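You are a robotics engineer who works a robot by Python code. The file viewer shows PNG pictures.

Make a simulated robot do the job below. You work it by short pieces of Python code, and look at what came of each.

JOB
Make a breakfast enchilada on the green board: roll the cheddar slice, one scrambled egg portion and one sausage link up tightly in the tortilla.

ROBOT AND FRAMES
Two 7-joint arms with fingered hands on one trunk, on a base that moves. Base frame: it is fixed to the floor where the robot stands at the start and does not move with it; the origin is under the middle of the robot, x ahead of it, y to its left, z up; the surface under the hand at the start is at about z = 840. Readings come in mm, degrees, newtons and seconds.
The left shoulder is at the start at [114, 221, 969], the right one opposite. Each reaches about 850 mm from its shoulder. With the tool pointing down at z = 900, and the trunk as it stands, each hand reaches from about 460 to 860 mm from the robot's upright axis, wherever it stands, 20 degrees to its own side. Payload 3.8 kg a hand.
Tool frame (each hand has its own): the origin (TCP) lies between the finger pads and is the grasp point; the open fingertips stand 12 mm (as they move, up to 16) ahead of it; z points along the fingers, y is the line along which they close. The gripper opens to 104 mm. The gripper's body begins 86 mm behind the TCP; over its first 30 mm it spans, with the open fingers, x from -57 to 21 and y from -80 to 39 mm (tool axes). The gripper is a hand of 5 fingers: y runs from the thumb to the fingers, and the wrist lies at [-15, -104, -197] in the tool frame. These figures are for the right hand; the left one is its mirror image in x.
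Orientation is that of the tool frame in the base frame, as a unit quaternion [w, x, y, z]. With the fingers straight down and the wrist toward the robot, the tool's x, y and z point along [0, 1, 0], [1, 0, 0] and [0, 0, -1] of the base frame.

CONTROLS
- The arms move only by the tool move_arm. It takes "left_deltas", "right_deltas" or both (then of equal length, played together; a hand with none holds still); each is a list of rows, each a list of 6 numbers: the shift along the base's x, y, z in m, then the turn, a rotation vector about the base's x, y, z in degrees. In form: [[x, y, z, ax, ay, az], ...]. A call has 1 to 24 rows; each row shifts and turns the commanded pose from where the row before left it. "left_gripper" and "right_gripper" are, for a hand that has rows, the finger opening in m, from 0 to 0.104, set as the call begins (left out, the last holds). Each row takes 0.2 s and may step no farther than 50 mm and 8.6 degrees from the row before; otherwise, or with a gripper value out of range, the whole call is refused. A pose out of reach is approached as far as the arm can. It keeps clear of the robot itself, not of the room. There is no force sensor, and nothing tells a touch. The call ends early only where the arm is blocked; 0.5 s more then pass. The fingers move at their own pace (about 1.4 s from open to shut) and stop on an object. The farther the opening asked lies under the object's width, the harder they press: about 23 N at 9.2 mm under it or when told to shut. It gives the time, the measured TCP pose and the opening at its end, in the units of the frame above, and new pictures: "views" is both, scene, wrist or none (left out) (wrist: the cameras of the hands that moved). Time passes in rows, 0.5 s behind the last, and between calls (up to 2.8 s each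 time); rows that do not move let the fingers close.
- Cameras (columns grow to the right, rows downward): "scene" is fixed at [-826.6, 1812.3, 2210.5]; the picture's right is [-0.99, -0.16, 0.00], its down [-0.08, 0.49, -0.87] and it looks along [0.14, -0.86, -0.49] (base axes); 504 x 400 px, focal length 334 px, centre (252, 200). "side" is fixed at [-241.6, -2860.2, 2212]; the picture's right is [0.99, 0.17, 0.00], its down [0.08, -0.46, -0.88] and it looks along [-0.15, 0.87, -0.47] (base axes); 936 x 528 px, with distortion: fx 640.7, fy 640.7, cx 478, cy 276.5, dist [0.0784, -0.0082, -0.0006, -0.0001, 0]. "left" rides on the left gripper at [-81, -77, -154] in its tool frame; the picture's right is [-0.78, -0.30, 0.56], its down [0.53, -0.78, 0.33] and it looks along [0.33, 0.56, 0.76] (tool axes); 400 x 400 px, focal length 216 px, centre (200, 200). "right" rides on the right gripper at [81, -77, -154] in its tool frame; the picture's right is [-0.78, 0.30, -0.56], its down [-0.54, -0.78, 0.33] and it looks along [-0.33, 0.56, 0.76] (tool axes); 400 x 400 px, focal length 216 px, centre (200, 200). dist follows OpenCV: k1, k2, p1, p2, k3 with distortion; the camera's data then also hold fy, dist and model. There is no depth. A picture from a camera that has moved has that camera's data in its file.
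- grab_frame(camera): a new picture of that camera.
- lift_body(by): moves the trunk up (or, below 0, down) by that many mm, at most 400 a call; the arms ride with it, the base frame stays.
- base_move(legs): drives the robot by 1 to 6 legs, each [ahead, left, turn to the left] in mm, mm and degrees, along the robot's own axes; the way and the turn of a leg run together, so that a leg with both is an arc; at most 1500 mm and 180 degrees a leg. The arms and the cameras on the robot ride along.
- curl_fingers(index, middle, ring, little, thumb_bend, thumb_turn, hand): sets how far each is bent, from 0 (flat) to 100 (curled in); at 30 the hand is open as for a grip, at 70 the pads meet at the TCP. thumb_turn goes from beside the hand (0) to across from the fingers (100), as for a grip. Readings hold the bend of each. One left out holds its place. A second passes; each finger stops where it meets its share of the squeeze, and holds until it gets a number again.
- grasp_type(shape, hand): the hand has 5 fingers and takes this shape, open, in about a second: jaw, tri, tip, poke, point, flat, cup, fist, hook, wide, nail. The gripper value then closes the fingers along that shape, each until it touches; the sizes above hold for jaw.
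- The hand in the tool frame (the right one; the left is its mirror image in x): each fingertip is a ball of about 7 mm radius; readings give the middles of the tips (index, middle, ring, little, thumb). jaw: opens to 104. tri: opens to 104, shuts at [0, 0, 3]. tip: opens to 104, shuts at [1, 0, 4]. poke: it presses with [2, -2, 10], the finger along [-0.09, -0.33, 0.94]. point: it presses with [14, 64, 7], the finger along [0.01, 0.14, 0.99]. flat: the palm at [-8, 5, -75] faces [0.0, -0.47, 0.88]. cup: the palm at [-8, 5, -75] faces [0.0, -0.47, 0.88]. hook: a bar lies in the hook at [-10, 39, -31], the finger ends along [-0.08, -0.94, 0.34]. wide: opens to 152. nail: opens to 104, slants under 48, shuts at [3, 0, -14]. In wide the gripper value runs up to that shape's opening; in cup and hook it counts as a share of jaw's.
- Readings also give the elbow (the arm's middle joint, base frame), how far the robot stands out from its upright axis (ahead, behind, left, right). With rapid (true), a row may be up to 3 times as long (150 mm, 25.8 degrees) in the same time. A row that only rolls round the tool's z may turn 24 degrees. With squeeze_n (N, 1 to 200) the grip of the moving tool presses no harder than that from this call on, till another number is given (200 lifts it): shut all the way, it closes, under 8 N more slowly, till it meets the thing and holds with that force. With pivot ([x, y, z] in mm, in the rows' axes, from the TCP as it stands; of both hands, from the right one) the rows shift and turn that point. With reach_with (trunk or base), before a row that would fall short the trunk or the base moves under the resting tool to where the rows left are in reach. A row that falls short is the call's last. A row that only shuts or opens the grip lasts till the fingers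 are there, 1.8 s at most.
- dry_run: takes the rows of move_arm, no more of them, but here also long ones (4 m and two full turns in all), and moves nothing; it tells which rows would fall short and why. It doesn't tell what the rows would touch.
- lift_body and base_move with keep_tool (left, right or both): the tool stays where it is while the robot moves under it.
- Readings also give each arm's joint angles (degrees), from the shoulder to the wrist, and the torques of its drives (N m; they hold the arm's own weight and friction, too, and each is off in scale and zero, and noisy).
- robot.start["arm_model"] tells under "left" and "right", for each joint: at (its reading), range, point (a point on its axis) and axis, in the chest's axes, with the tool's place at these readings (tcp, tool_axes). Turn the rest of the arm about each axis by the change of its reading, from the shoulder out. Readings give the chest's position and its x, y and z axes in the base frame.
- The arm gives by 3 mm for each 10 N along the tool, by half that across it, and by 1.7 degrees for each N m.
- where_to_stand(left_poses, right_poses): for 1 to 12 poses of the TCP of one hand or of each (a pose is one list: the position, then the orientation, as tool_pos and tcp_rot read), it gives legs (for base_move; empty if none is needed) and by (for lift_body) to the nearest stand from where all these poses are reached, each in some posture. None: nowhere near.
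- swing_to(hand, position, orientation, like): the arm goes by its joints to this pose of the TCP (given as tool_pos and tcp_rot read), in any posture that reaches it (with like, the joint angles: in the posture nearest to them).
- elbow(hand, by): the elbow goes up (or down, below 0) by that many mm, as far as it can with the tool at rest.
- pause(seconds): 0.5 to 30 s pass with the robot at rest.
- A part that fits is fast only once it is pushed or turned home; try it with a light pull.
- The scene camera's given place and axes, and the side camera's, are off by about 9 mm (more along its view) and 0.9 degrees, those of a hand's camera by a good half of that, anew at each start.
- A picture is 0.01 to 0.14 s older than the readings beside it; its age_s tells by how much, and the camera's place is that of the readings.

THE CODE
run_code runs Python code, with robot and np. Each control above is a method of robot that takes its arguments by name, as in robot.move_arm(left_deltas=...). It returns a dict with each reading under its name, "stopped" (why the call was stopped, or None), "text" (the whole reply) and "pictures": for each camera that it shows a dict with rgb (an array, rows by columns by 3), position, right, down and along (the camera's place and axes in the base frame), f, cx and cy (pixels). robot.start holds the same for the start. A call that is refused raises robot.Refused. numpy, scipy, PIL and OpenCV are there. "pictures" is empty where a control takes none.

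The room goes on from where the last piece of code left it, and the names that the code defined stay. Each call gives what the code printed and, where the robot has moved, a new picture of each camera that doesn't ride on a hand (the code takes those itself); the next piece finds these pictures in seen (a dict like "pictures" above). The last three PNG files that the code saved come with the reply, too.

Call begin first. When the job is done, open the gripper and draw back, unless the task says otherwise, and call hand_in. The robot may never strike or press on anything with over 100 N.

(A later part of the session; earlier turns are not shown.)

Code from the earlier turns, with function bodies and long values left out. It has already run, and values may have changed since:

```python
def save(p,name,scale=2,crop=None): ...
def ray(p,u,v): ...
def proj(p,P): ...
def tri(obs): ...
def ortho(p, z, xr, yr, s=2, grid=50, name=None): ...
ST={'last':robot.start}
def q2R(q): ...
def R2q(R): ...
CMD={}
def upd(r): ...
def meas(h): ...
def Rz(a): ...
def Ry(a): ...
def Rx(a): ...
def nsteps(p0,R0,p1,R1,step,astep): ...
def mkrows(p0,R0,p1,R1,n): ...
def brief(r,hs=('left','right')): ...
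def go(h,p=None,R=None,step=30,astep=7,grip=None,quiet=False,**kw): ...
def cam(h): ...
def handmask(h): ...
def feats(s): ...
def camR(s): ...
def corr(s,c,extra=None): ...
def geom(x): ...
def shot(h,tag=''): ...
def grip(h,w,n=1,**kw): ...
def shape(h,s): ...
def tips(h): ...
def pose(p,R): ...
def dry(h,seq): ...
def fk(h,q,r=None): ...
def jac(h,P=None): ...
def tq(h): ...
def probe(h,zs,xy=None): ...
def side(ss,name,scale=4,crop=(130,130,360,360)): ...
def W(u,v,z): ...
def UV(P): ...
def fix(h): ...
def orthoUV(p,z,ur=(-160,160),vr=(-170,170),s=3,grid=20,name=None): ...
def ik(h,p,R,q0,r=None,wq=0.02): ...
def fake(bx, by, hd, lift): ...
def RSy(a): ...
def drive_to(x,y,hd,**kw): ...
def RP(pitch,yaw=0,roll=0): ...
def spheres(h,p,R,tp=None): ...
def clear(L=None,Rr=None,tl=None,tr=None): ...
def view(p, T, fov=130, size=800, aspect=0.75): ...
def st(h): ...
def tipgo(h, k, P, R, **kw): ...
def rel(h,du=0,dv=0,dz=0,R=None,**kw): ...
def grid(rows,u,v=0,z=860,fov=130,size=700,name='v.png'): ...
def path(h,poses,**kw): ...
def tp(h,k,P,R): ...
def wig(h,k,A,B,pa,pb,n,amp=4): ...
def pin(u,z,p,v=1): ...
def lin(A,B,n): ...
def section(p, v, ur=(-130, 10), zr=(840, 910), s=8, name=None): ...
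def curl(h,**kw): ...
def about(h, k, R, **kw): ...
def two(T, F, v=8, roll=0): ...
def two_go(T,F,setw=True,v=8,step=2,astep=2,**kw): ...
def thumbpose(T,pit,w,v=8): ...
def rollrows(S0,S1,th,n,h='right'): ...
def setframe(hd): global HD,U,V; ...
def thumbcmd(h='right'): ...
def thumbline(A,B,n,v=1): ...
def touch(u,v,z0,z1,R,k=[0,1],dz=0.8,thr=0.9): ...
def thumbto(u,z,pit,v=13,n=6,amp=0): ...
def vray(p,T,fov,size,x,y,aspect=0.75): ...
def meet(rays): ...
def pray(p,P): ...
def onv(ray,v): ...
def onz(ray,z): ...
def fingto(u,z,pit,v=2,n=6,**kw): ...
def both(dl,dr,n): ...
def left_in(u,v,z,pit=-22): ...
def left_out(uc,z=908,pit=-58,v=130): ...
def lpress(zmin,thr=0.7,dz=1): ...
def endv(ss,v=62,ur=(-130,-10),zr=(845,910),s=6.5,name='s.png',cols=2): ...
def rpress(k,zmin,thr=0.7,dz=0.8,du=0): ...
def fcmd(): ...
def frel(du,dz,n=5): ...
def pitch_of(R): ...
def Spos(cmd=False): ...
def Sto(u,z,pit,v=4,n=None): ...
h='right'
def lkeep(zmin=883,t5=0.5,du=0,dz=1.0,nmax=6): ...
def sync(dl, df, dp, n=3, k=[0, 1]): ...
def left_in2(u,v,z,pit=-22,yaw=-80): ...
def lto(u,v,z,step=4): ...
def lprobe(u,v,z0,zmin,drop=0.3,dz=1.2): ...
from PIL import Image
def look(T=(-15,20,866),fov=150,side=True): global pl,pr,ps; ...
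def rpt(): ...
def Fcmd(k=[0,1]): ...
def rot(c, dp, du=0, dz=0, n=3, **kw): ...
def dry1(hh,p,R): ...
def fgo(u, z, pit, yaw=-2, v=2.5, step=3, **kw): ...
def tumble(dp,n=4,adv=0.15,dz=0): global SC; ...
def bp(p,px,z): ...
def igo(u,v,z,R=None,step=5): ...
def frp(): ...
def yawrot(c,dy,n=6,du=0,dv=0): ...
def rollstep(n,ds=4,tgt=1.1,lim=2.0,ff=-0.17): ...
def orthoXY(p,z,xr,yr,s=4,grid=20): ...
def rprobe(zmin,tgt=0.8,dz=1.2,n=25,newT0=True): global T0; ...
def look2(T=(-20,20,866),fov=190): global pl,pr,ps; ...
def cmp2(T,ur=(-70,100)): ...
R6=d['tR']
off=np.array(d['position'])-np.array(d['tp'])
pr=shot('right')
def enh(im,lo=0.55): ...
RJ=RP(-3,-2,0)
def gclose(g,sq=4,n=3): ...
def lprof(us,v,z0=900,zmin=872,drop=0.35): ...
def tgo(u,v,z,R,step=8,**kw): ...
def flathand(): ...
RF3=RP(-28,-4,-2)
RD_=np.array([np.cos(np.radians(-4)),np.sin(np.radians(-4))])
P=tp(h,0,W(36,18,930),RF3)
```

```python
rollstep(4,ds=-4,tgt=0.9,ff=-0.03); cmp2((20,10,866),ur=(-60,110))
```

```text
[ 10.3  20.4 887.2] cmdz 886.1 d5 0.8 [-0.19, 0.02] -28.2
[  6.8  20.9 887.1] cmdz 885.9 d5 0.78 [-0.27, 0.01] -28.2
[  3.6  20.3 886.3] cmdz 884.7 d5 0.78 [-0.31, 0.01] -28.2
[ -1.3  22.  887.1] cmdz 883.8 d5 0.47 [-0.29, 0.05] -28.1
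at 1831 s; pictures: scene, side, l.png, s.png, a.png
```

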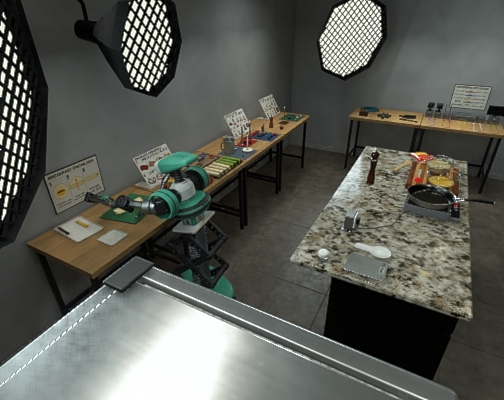

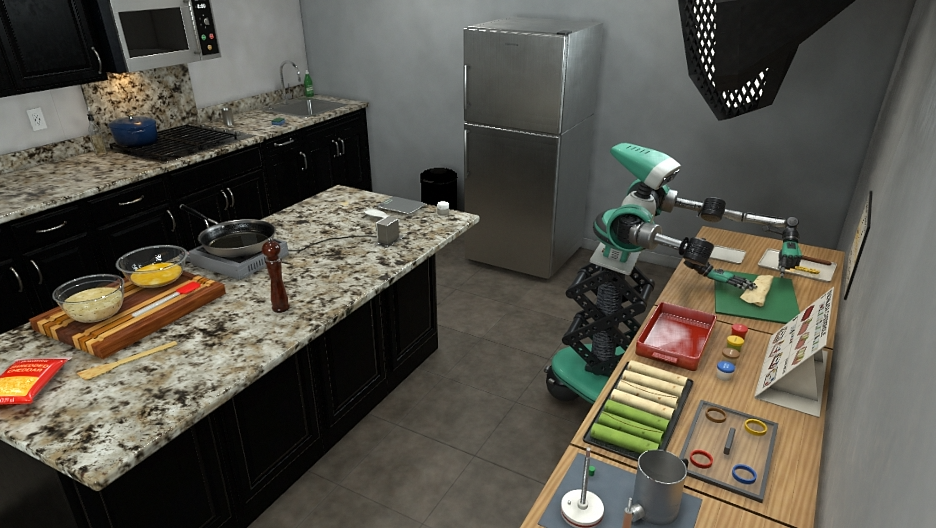

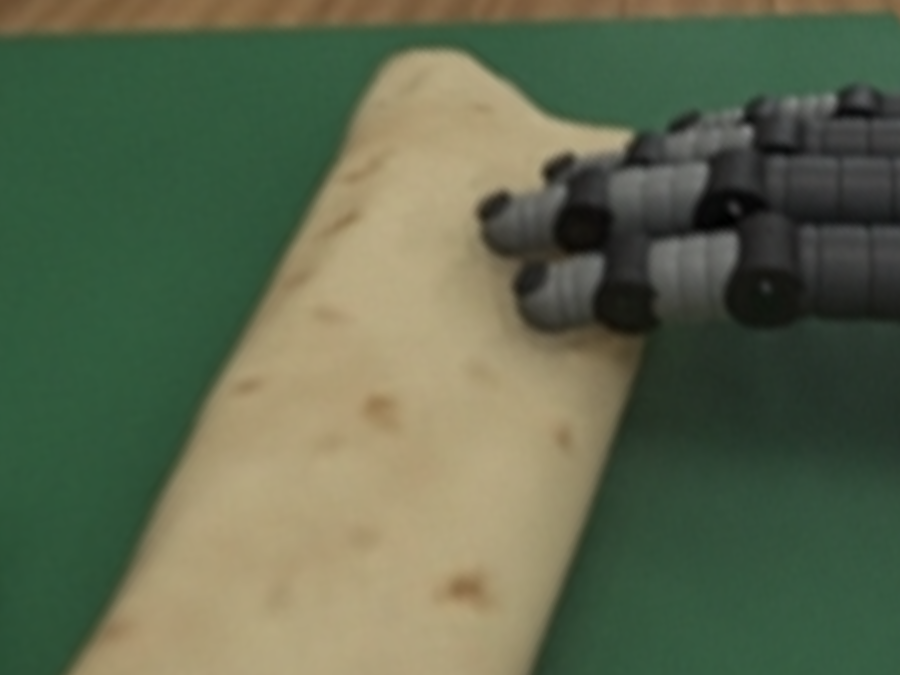

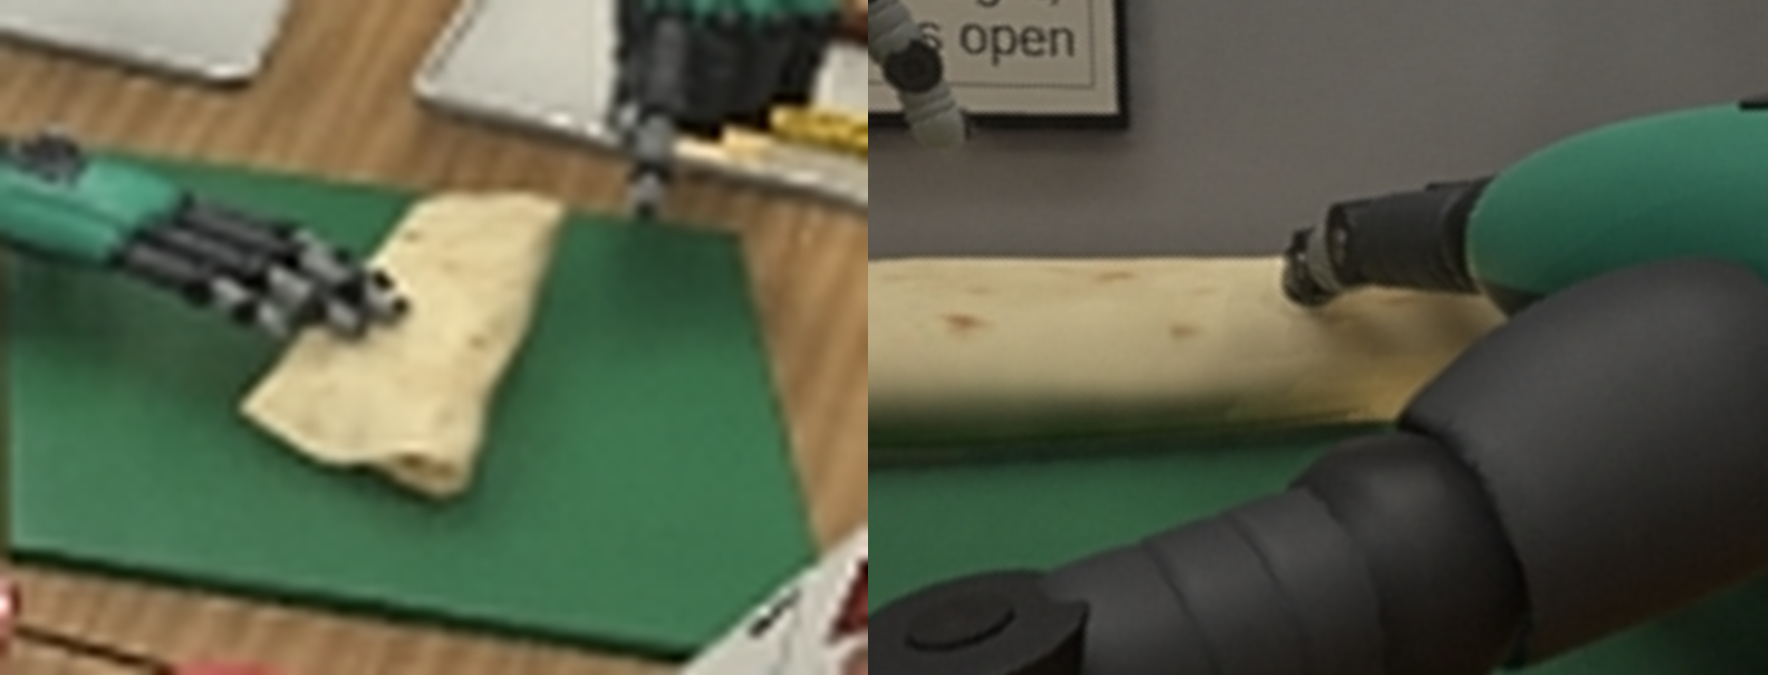

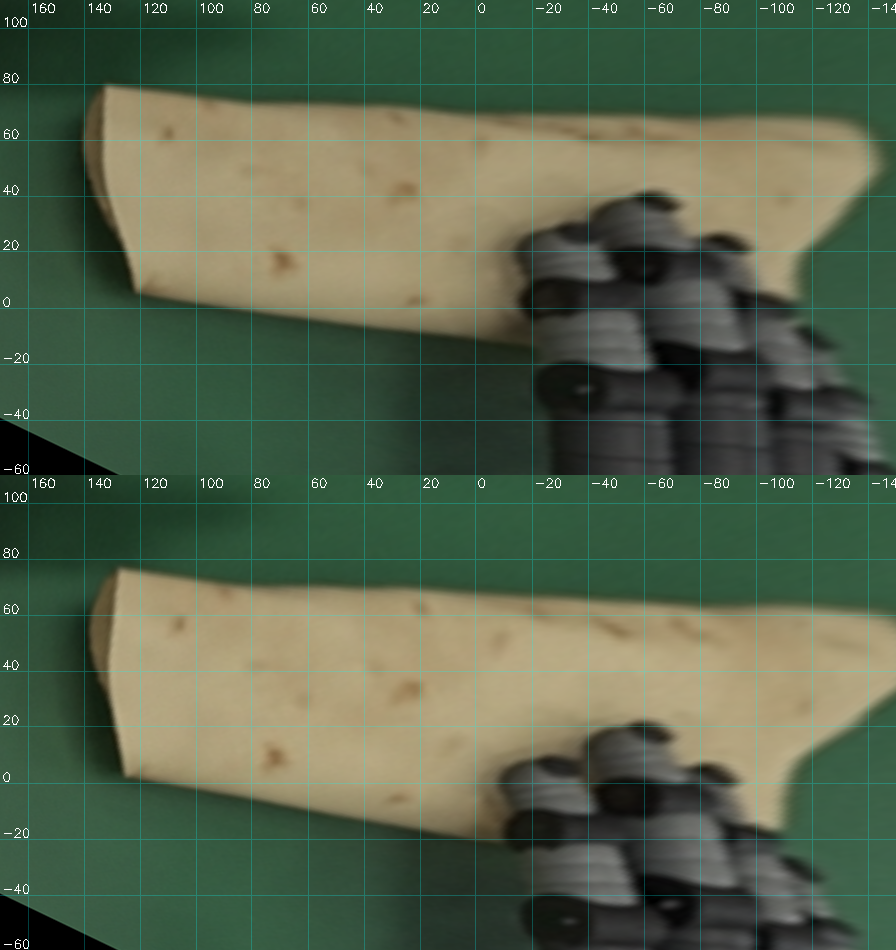

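```python
lto(20,60,915,step=12); lto(6,46,903,step=6); print(clear())
lprobe(6,46,898,878,drop=0.55); rpt()
rel(h,dz=6,step=2,quiet=True); rel(h,dz=22,step=5,quiet=True); rpt()
igo(38,20,912,RF3,step=8); rprobe(880,0.35,dz=1.5)
look(T=(25,20,872),fov=150)
```

```text
(65, 0, 8, 885, 825)
6 [(5.3, 895.5, -0.14), (5.7, 895.3, -0.17), (6.9, 893.7, -0.05), (6.5, 892.1, -0.05), (6.7, 891.1, -0.07), (5.8, 889.0, -0.09), (6.8, 887.7, -0.06), (5.9, 887.2, -0.01), (7.1, 887.7, 0.19), (6.6, 887.6, 0.3), (6.1, 886.6, 0.63)]
R [[-1.0, 21.8, 887.1], [8.5, -1.7, 888.6], [-150.0, 129.8, 873.4]] -28.0 11.69 [1.06, -0.49, -0.36, 0.01] 0.0 0.0 0.0 | L [  6.1  45.6 886.6] 0.11
R [[0.2, 21.5, 910.0], [8.5, -2.8, 911.6], [-148.8, 129.4, 899.4]] -27.8 13.0 [0.83, -0.91, -0.78, 0.12] 1.0 1.0 0.0 | L [  7.2  44.5 886.1] 0.03
[ 36.2  20.6 909.6] 908.5 0.06 [-0.58, 0.04] L [  7.7  44.7 885.6] 0.05
[ 36.   20.7 905.7] 907.0 0.06 [-0.59, 0.0] L [  7.9  45.4 887.8] -0.02
[ 38.7  20.1 904.8] 905.5 -0.05 [-0.52, 0.02] L [  7.5  44.7 886.6] 0.0
[ 36.1  19.9 903.9] 904.0 -0.03 [-0.72, 0.07] L [  6.8  46.3 886.3] -0.01
[ 34.8  20.5 901.8] 902.5 -0.06 [-0.68, 0.04] L [  6.8  46.3 886.3] -0.01
[ 35.6  20.8 900.9] 901.0 -0.05 [-0.65, 0.05] L [  6.8  46.3 886.3] -0.02
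[ 37.   20.6 899.5] 899.5 0.14 [-0.69, 0.0] L [  7.1  44.7 885.7] -0.07
[ 37.7  21.  898.5] 898.0 0.06 [-0.64, 0.04] L [  7.2  44.7 885.7] 0.1
[ 35.8  20.6 897.1] 896.5 0.06 [-0.63, 0.01] L [  7.1  44.8 886. ] -0.02
[ 36.5  21.3 895.9] 895.0 -0.02 [-0.69, 0.06] L [  7.1  44.7 885.7] -0.04
[ 37.2  21.  893.3] 893.5 0.03 [-0.68, 0.05] L [  7.1  44.6 885.7] -0.06
[ 37.5  20.7 891.6] 892.0 -0.06 [-0.58, 0.07] L [  7.1  44.6 885.7] -0.03
[ 36.7  20.3 890.8] 890.5 -0.05 [-0.65, 0.1] L [  7.1  44.6 885.7] -0.03
[ 35.8  21.5 889.1] 889.0 0.01 [-0.61, 0.03] L [  7.1  44.6 885.7] -0.02
[ 34.5  20.  889.7] 888.8 0.05 [-0.7, 0.07] L [  7.2  44.7 885.7] -0.02
[ 34.1  21.2 887.1] 887.3 0.18 [-0.56, 0.03] L [  7.2  44.7 885.7] 0.0
[ 36.3  20.2 887.4] 886.4 0.3 [-0.49, 0.04] L [  8.8  45.2 885.6] 0.02
[ 35.7  20.5 886.7] 885.1 0.68 [-0.29, -0.03] L [  6.5  45.9 886.1] 0.08
at 1857 s; pictures: scene, side, r.png, l.png, s.png
```

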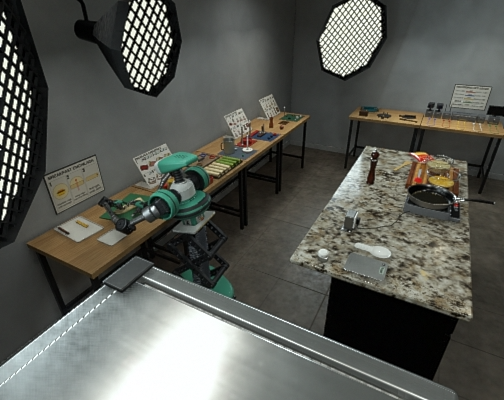

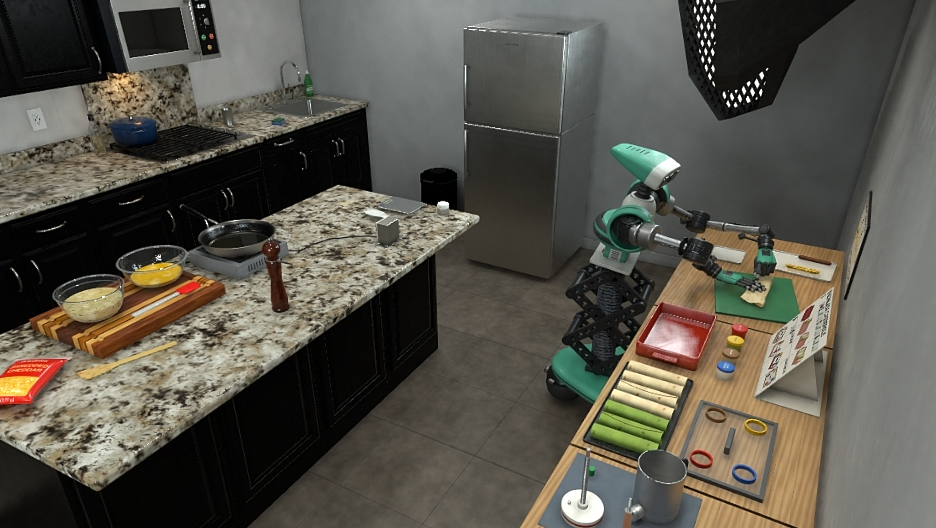

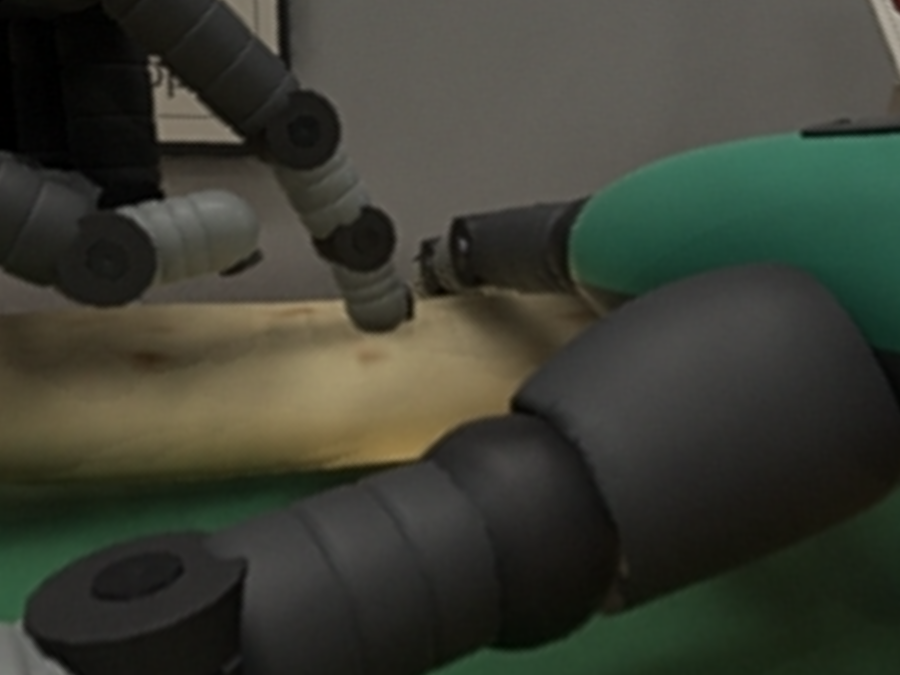

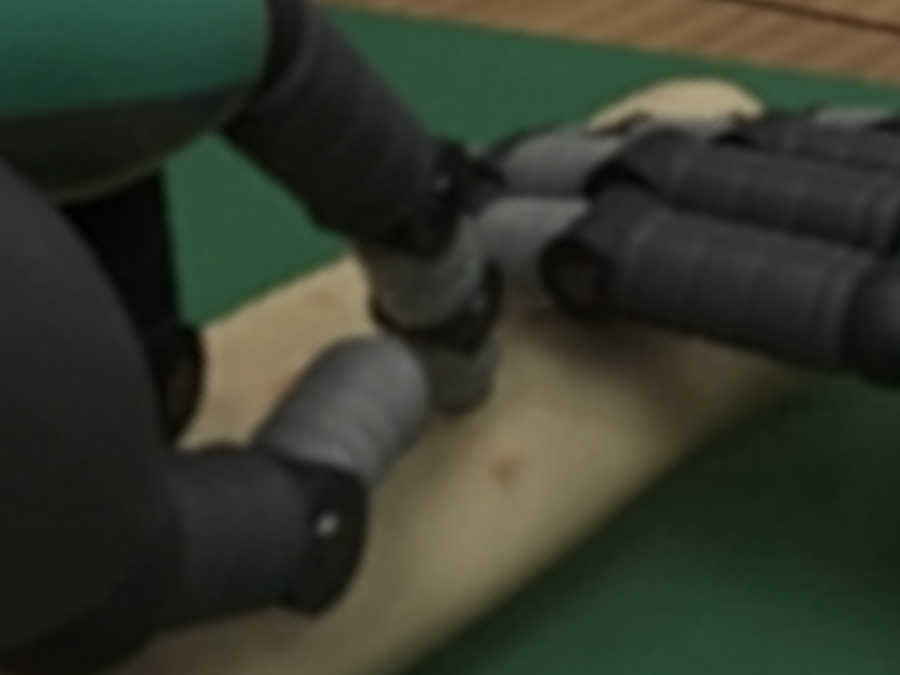

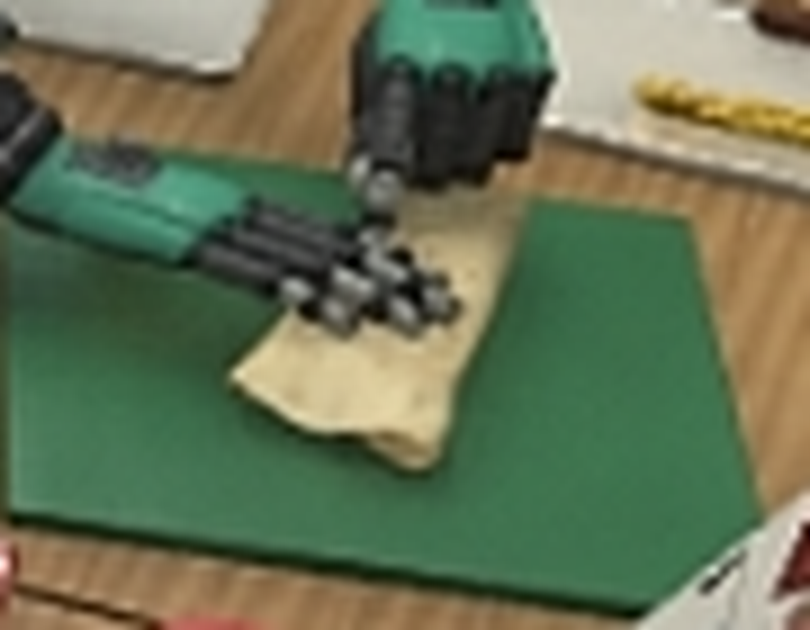

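```python
import io, contextlib
def quietly(f,*a,**k):
    b=io.StringIO()
    with contextlib.redirect_stdout(b): r=f(*a,**k)
    L=b.getvalue().strip().split('\n'); print('\n'.join(L[-2:])); return r
rel(h,dz=12,step=4,quiet=True); igo(13,20,895,RF3,step=6)
quietly(rprobe,878,0.8,dz=1.4)
rel('left',dz=12,step=3,quiet=True); lto(20,60,915,step=10); lto(105,90,920,step=15)
look2(T=(20,10,866))
rollstep(7,ds=-4,tgt=0.95,ff=-0.04); cmp2((10,10,866),ur=(-70,100))
```

```text
[ 13.4  20.8 888. ] 885.7 0.7 [-0.28, 0.01] L [  8.7  46.3 886.7] 0.04
[ 13.4  21.6 886.6] 884.8 0.98 [-0.09, 0.01] L [  8.8  46.2 886.6] 0.02
[  8.1  21.  888. ] cmdz 886.0 d5 0.98 [-0.2, -0.04] -28.2
[  6.3  22.2 886.9] cmdz 886.2 d5 0.88 [-0.2, 0.0] -28.3
[  2.7  22.  887.7] cmdz 886.3 d5 0.9 [-0.07, 0.0] -28.1
[ -3.4  22.1 888.2] cmdz 886.3 d5 0.96 [-0.19, -0.06] -28.1
[ -6.   22.2 886.6] cmdz 886.5 d5 0.92 [-0.21, -0.01] -28.3
[-10.3  23.  888.4] cmdz 886.6 d5 0.72 [-0.27, 0.0] -28.1
[-13.7  22.1 886.8] cmdz 886.2 d5 0.98 [-0.27, 0.03] -28.2
at 1876 s; pictures: scene, side, l.png, s.png, a.png
```

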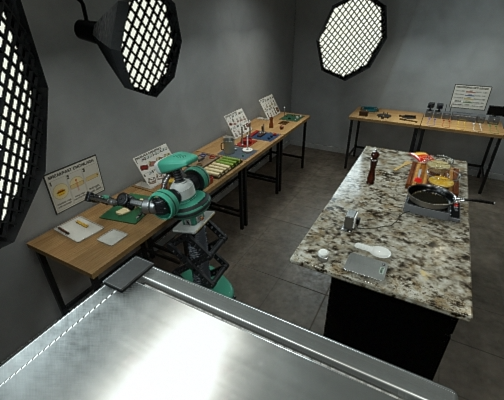

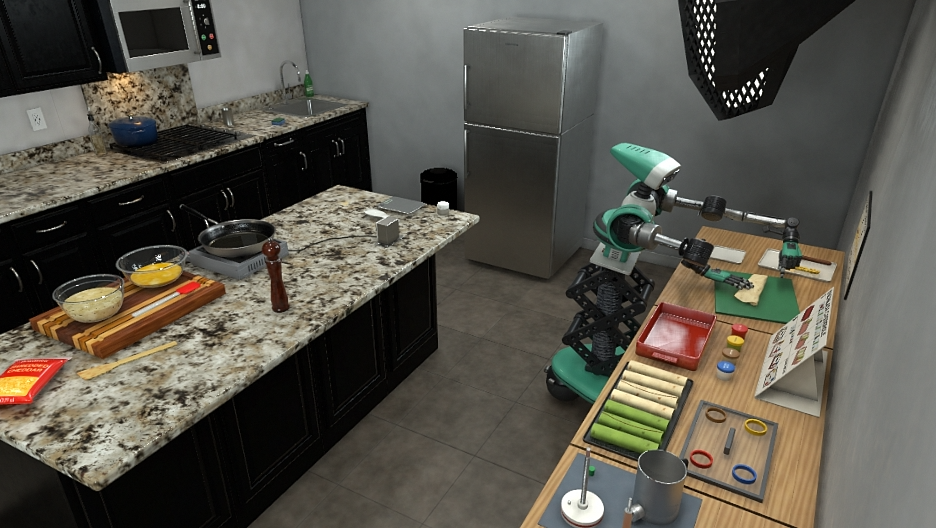

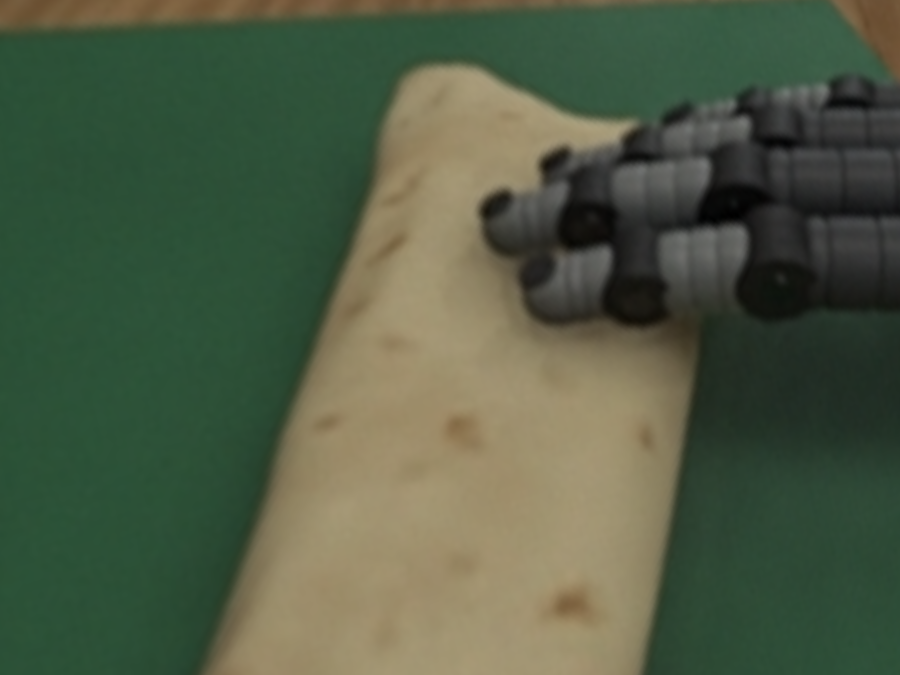

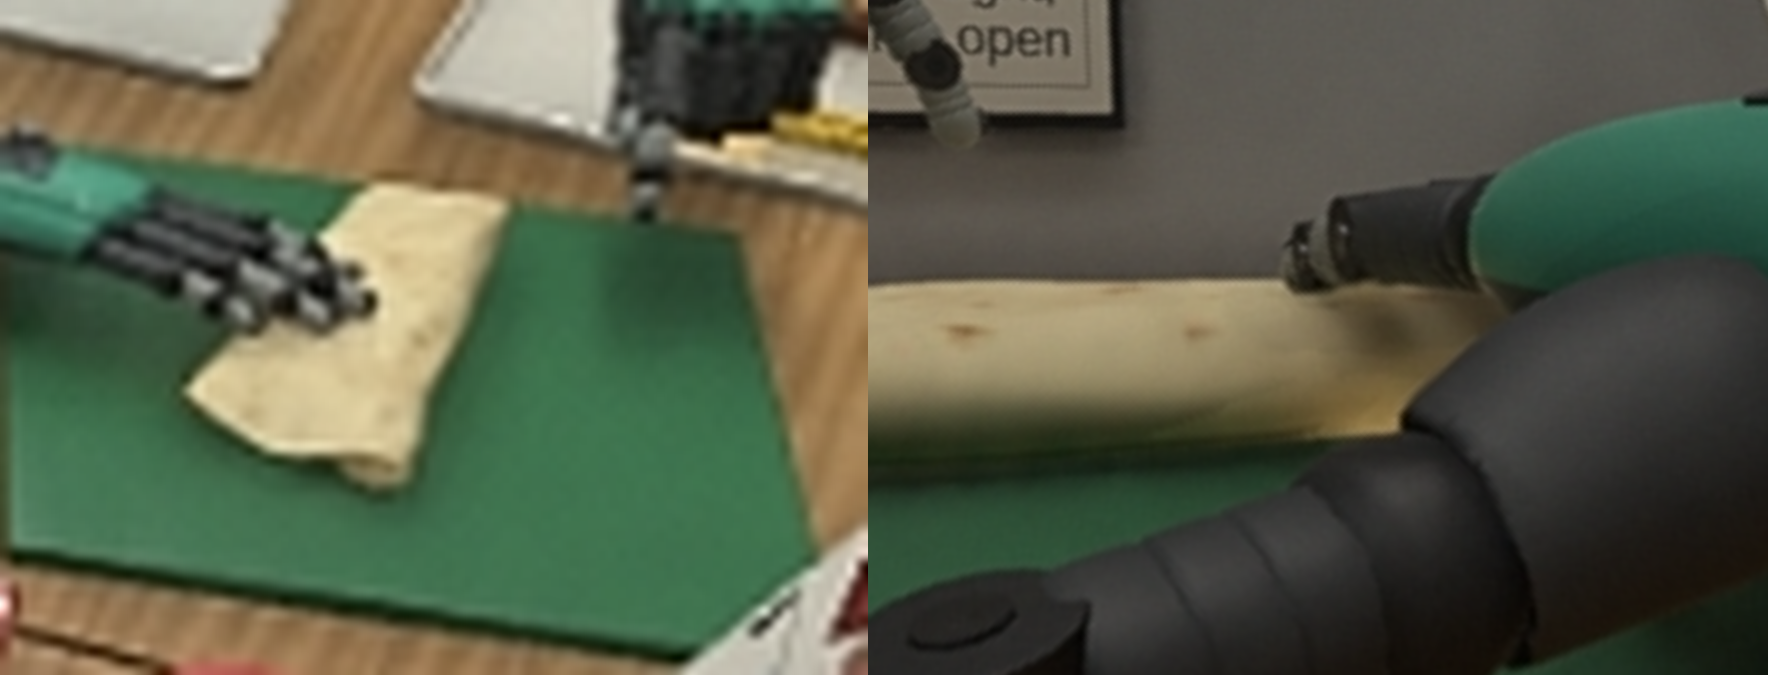

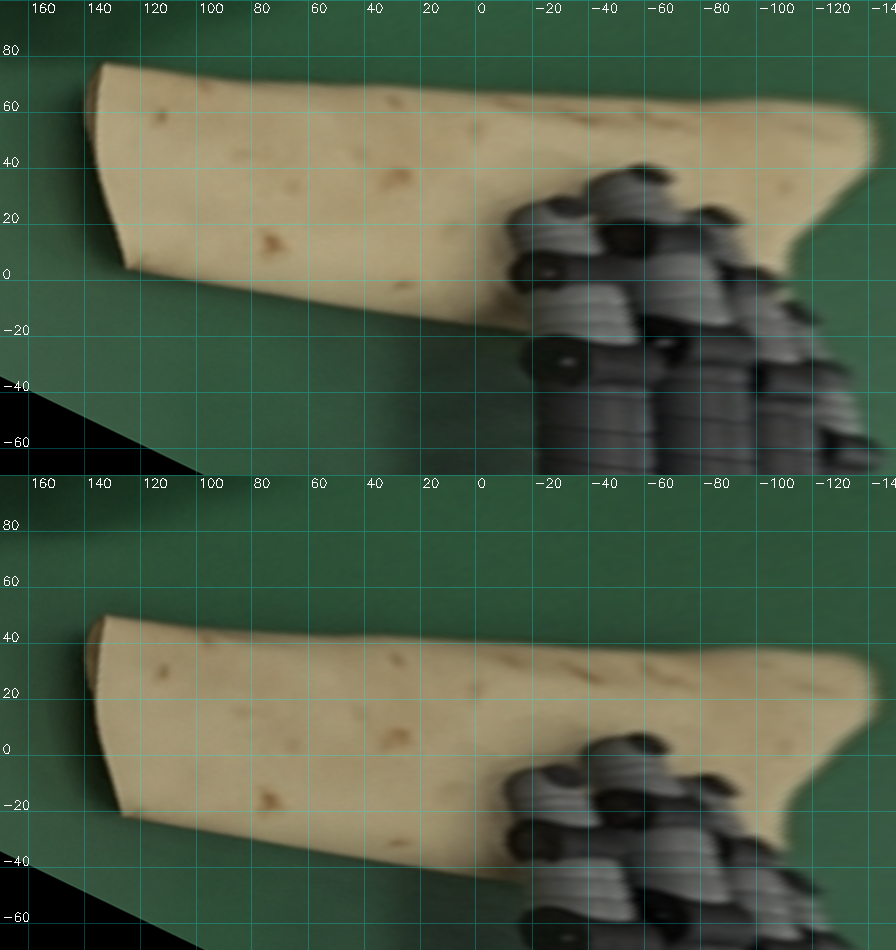

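```python
quietly(rprobe,876,1.7,dz=1.2,newT0=False)
look2(T=(0,10,866))
rollstep(3,ds=-4,tgt=1.9,ff=-0.04); cmp2((0,10,866),ur=(-90,80))
```

```text
[-14.8  21.4 886.4] 882.3 1.58 [0.19, 0.01] L [ 95.2  85.  918.3] 0.97
[-14.6  21.7 887.8] 882.4 1.72 [0.26, 0.02] L [ 95.1  85.1 918.3] 0.95
[-15.6  20.5 887.1] cmdz 882.5 d5 1.88 [0.66, -0.04] -28.9
[-21.2  21.7 886.5] cmdz 882.6 d5 1.78 [0.45, -0.04] -28.9
[-25.6  25.2 885.7] cmdz 881.0 d5 1.67 [0.39, -0.01] -29.0
at 1881 s; pictures: scene, side, l.png, s.png, a.png
```

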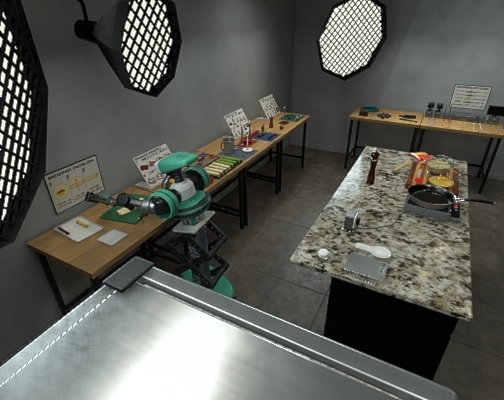

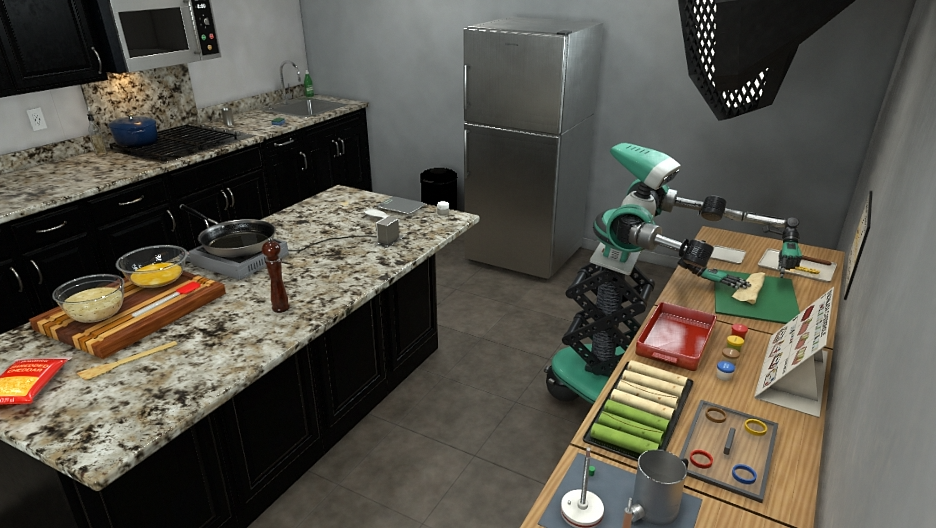

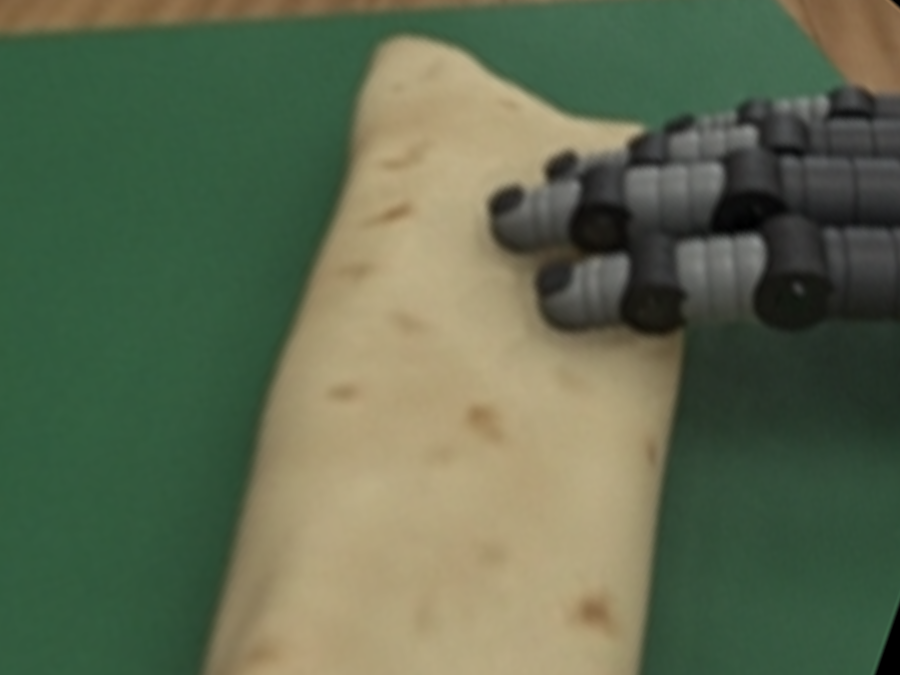

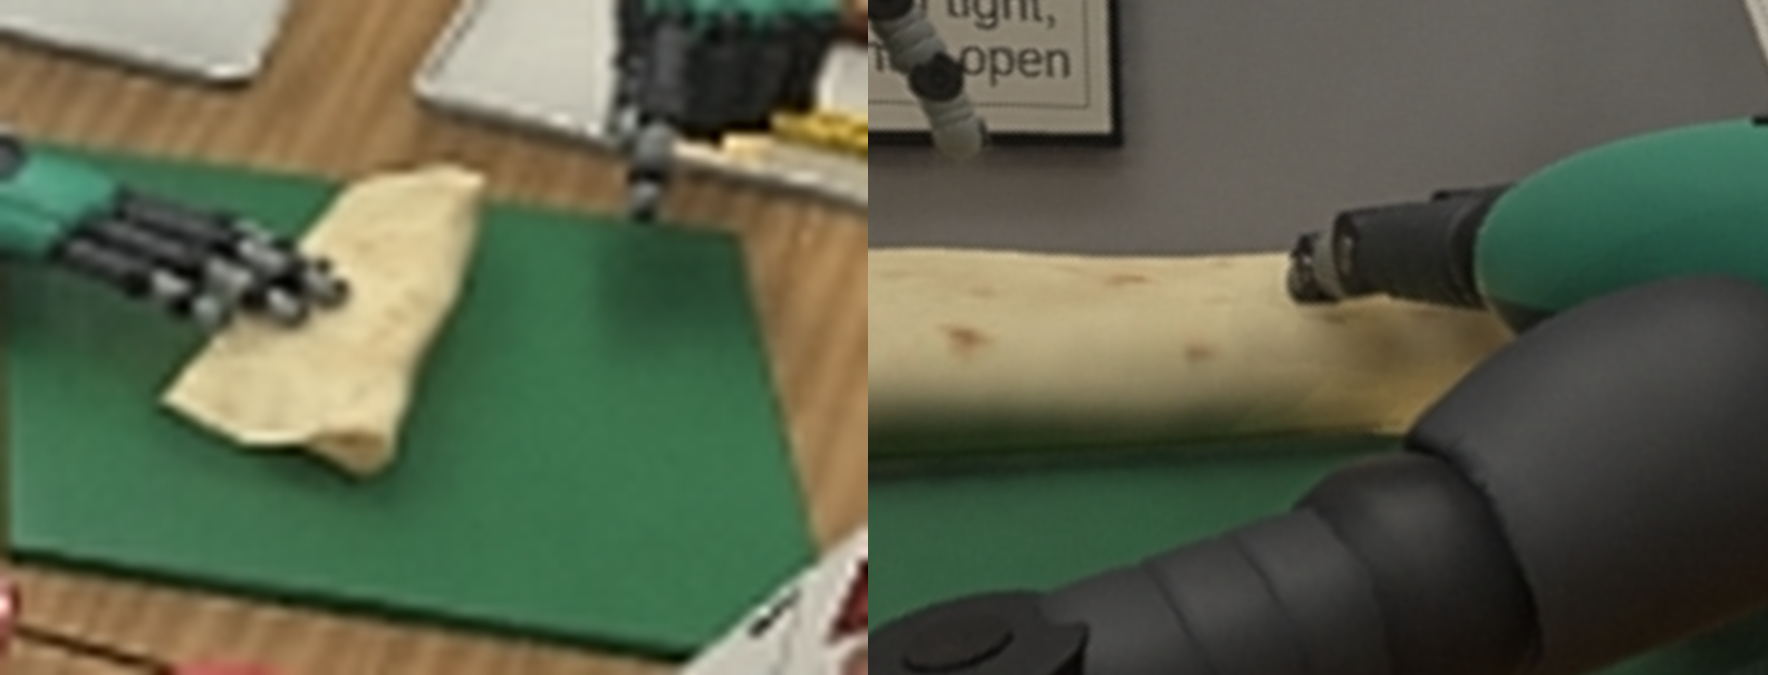

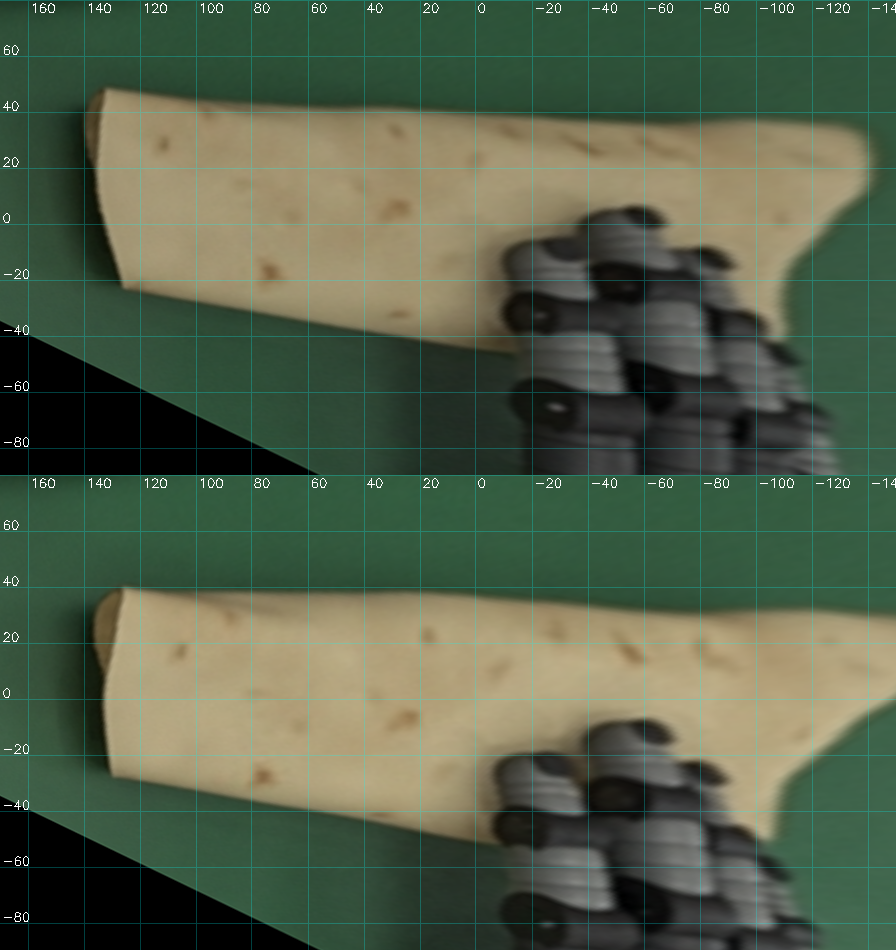

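```python
rollstep(3,ds=-4,tgt=1.9,ff=0.12); cmp2((-5,10,870),ur=(-90,80))
```

```text
[-28.3  23.5 883.6] cmdz 879.5 d5 1.69 [0.46, -0.04] -28.9
[-33.8  22.1 882.1] cmdz 878.4 d5 1.56 [0.34, 0.02] -29.0
[-39.3  23.7 880.3] cmdz 877.1 d5 1.48 [0.25, 0.02] -28.9
at 1883 s; pictures: scene, side, l.png, s.png, a.png
```

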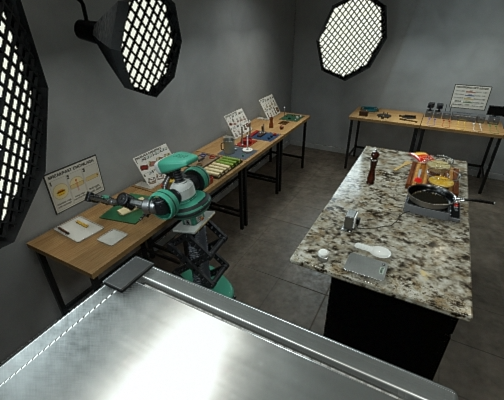

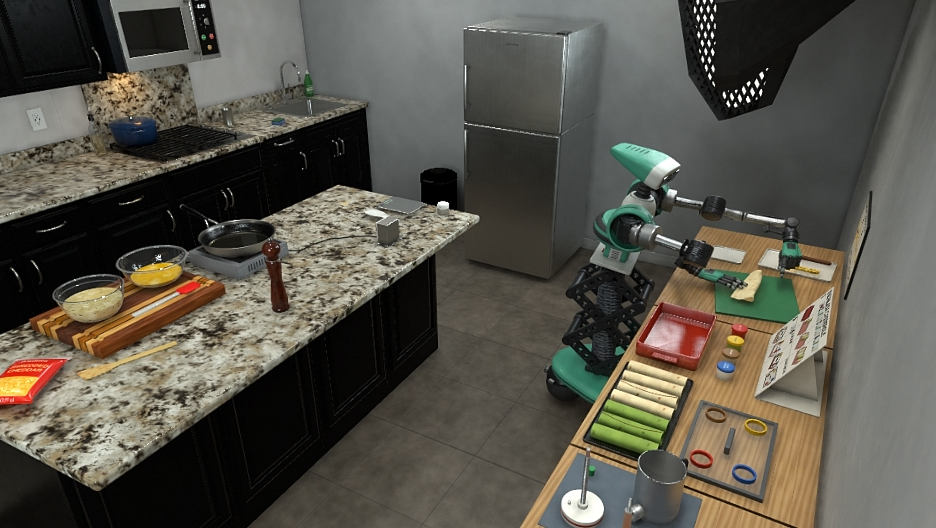

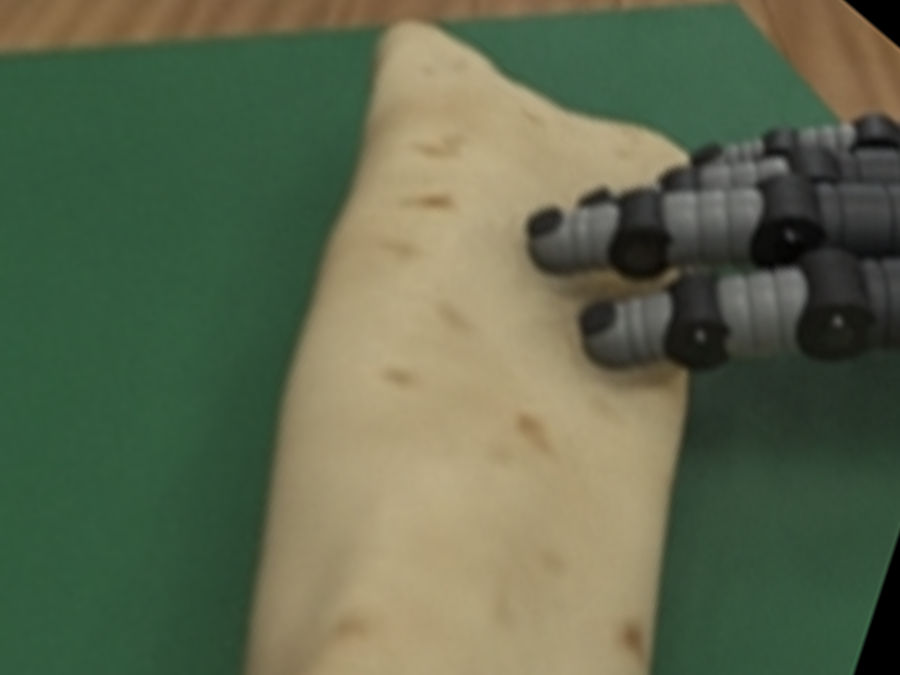

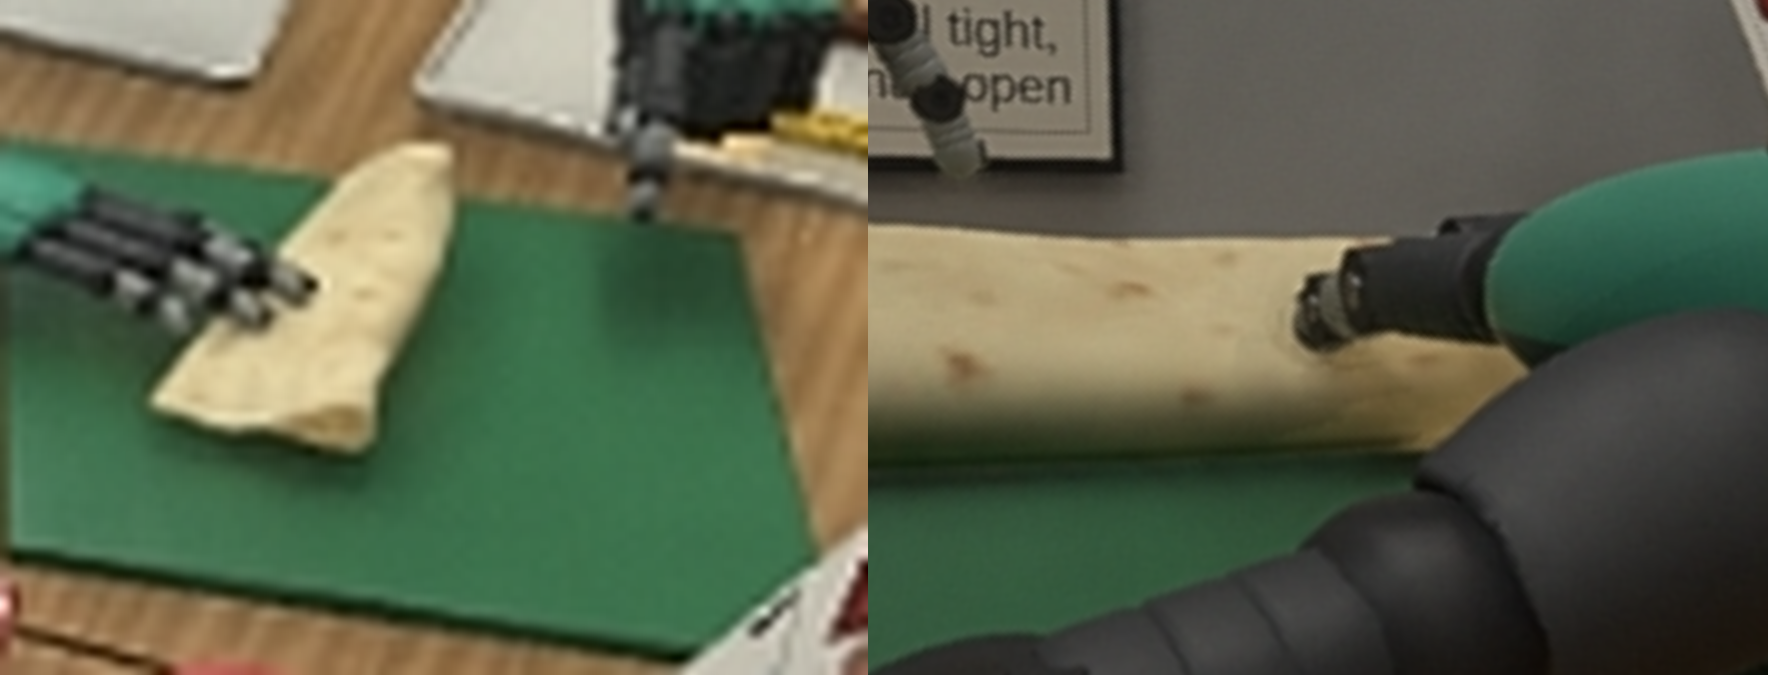

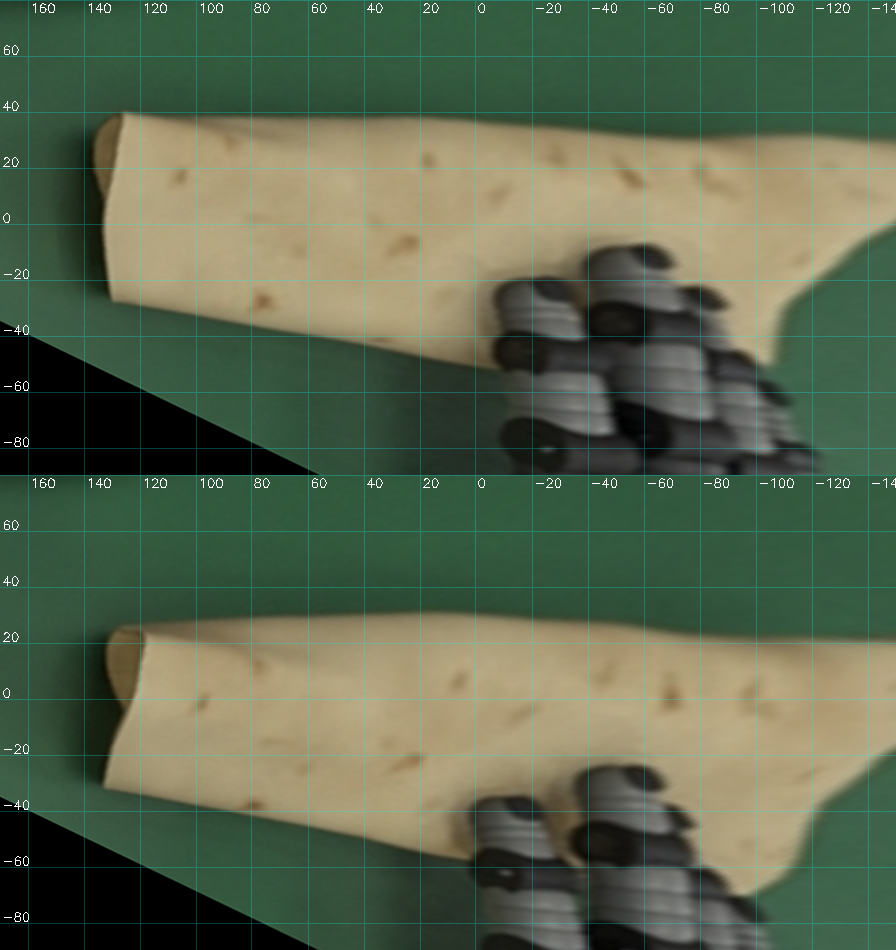

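```python
for i in range(4): rel(h,dz=4,du=2.5,step=1.5,quiet=True)
rel(h,dz=40,step=8,quiet=True); rpt()
upd(robot.move_arm(right_deltas=[[0]*6],squeeze_n=25))
lto(60,150,1000,step=20)
def topview(u=10,name='a.png',ur=(-80,90)):
    global pr
    fix(h); rel(h,dz=max(0,950-CMD[h][0][2]),step=20,quiet=True); shape(h,'fist')
    go(h,W(u,-10,1165)-off,R6,step=20,astep=5,quiet=True); upd(robot.pause(seconds=0.5))
    pr=shot('right'); orthoUV(pr,864,ur=ur,vr=(-160,180),s=3.5,name=name); return pr
TOP2=topview(0)
pl=shot('left'); Image.fromarray(view(pl,W(0,15,866),fov=260,size=900)).save('l.png')
```

```text
R [[-28.1, 21.1, 928.1], [-19.9, -1.6, 929.0], [-176.8, 130.0, 917.0]] -27.8 12.8 [0.61, -0.87, -0.55, 0.0] 1.0 1.0 0.0 | L [ 95.5  85.  918.2] 0.99
at 1897 s; pictures: scene, side, a.png, l.png
```

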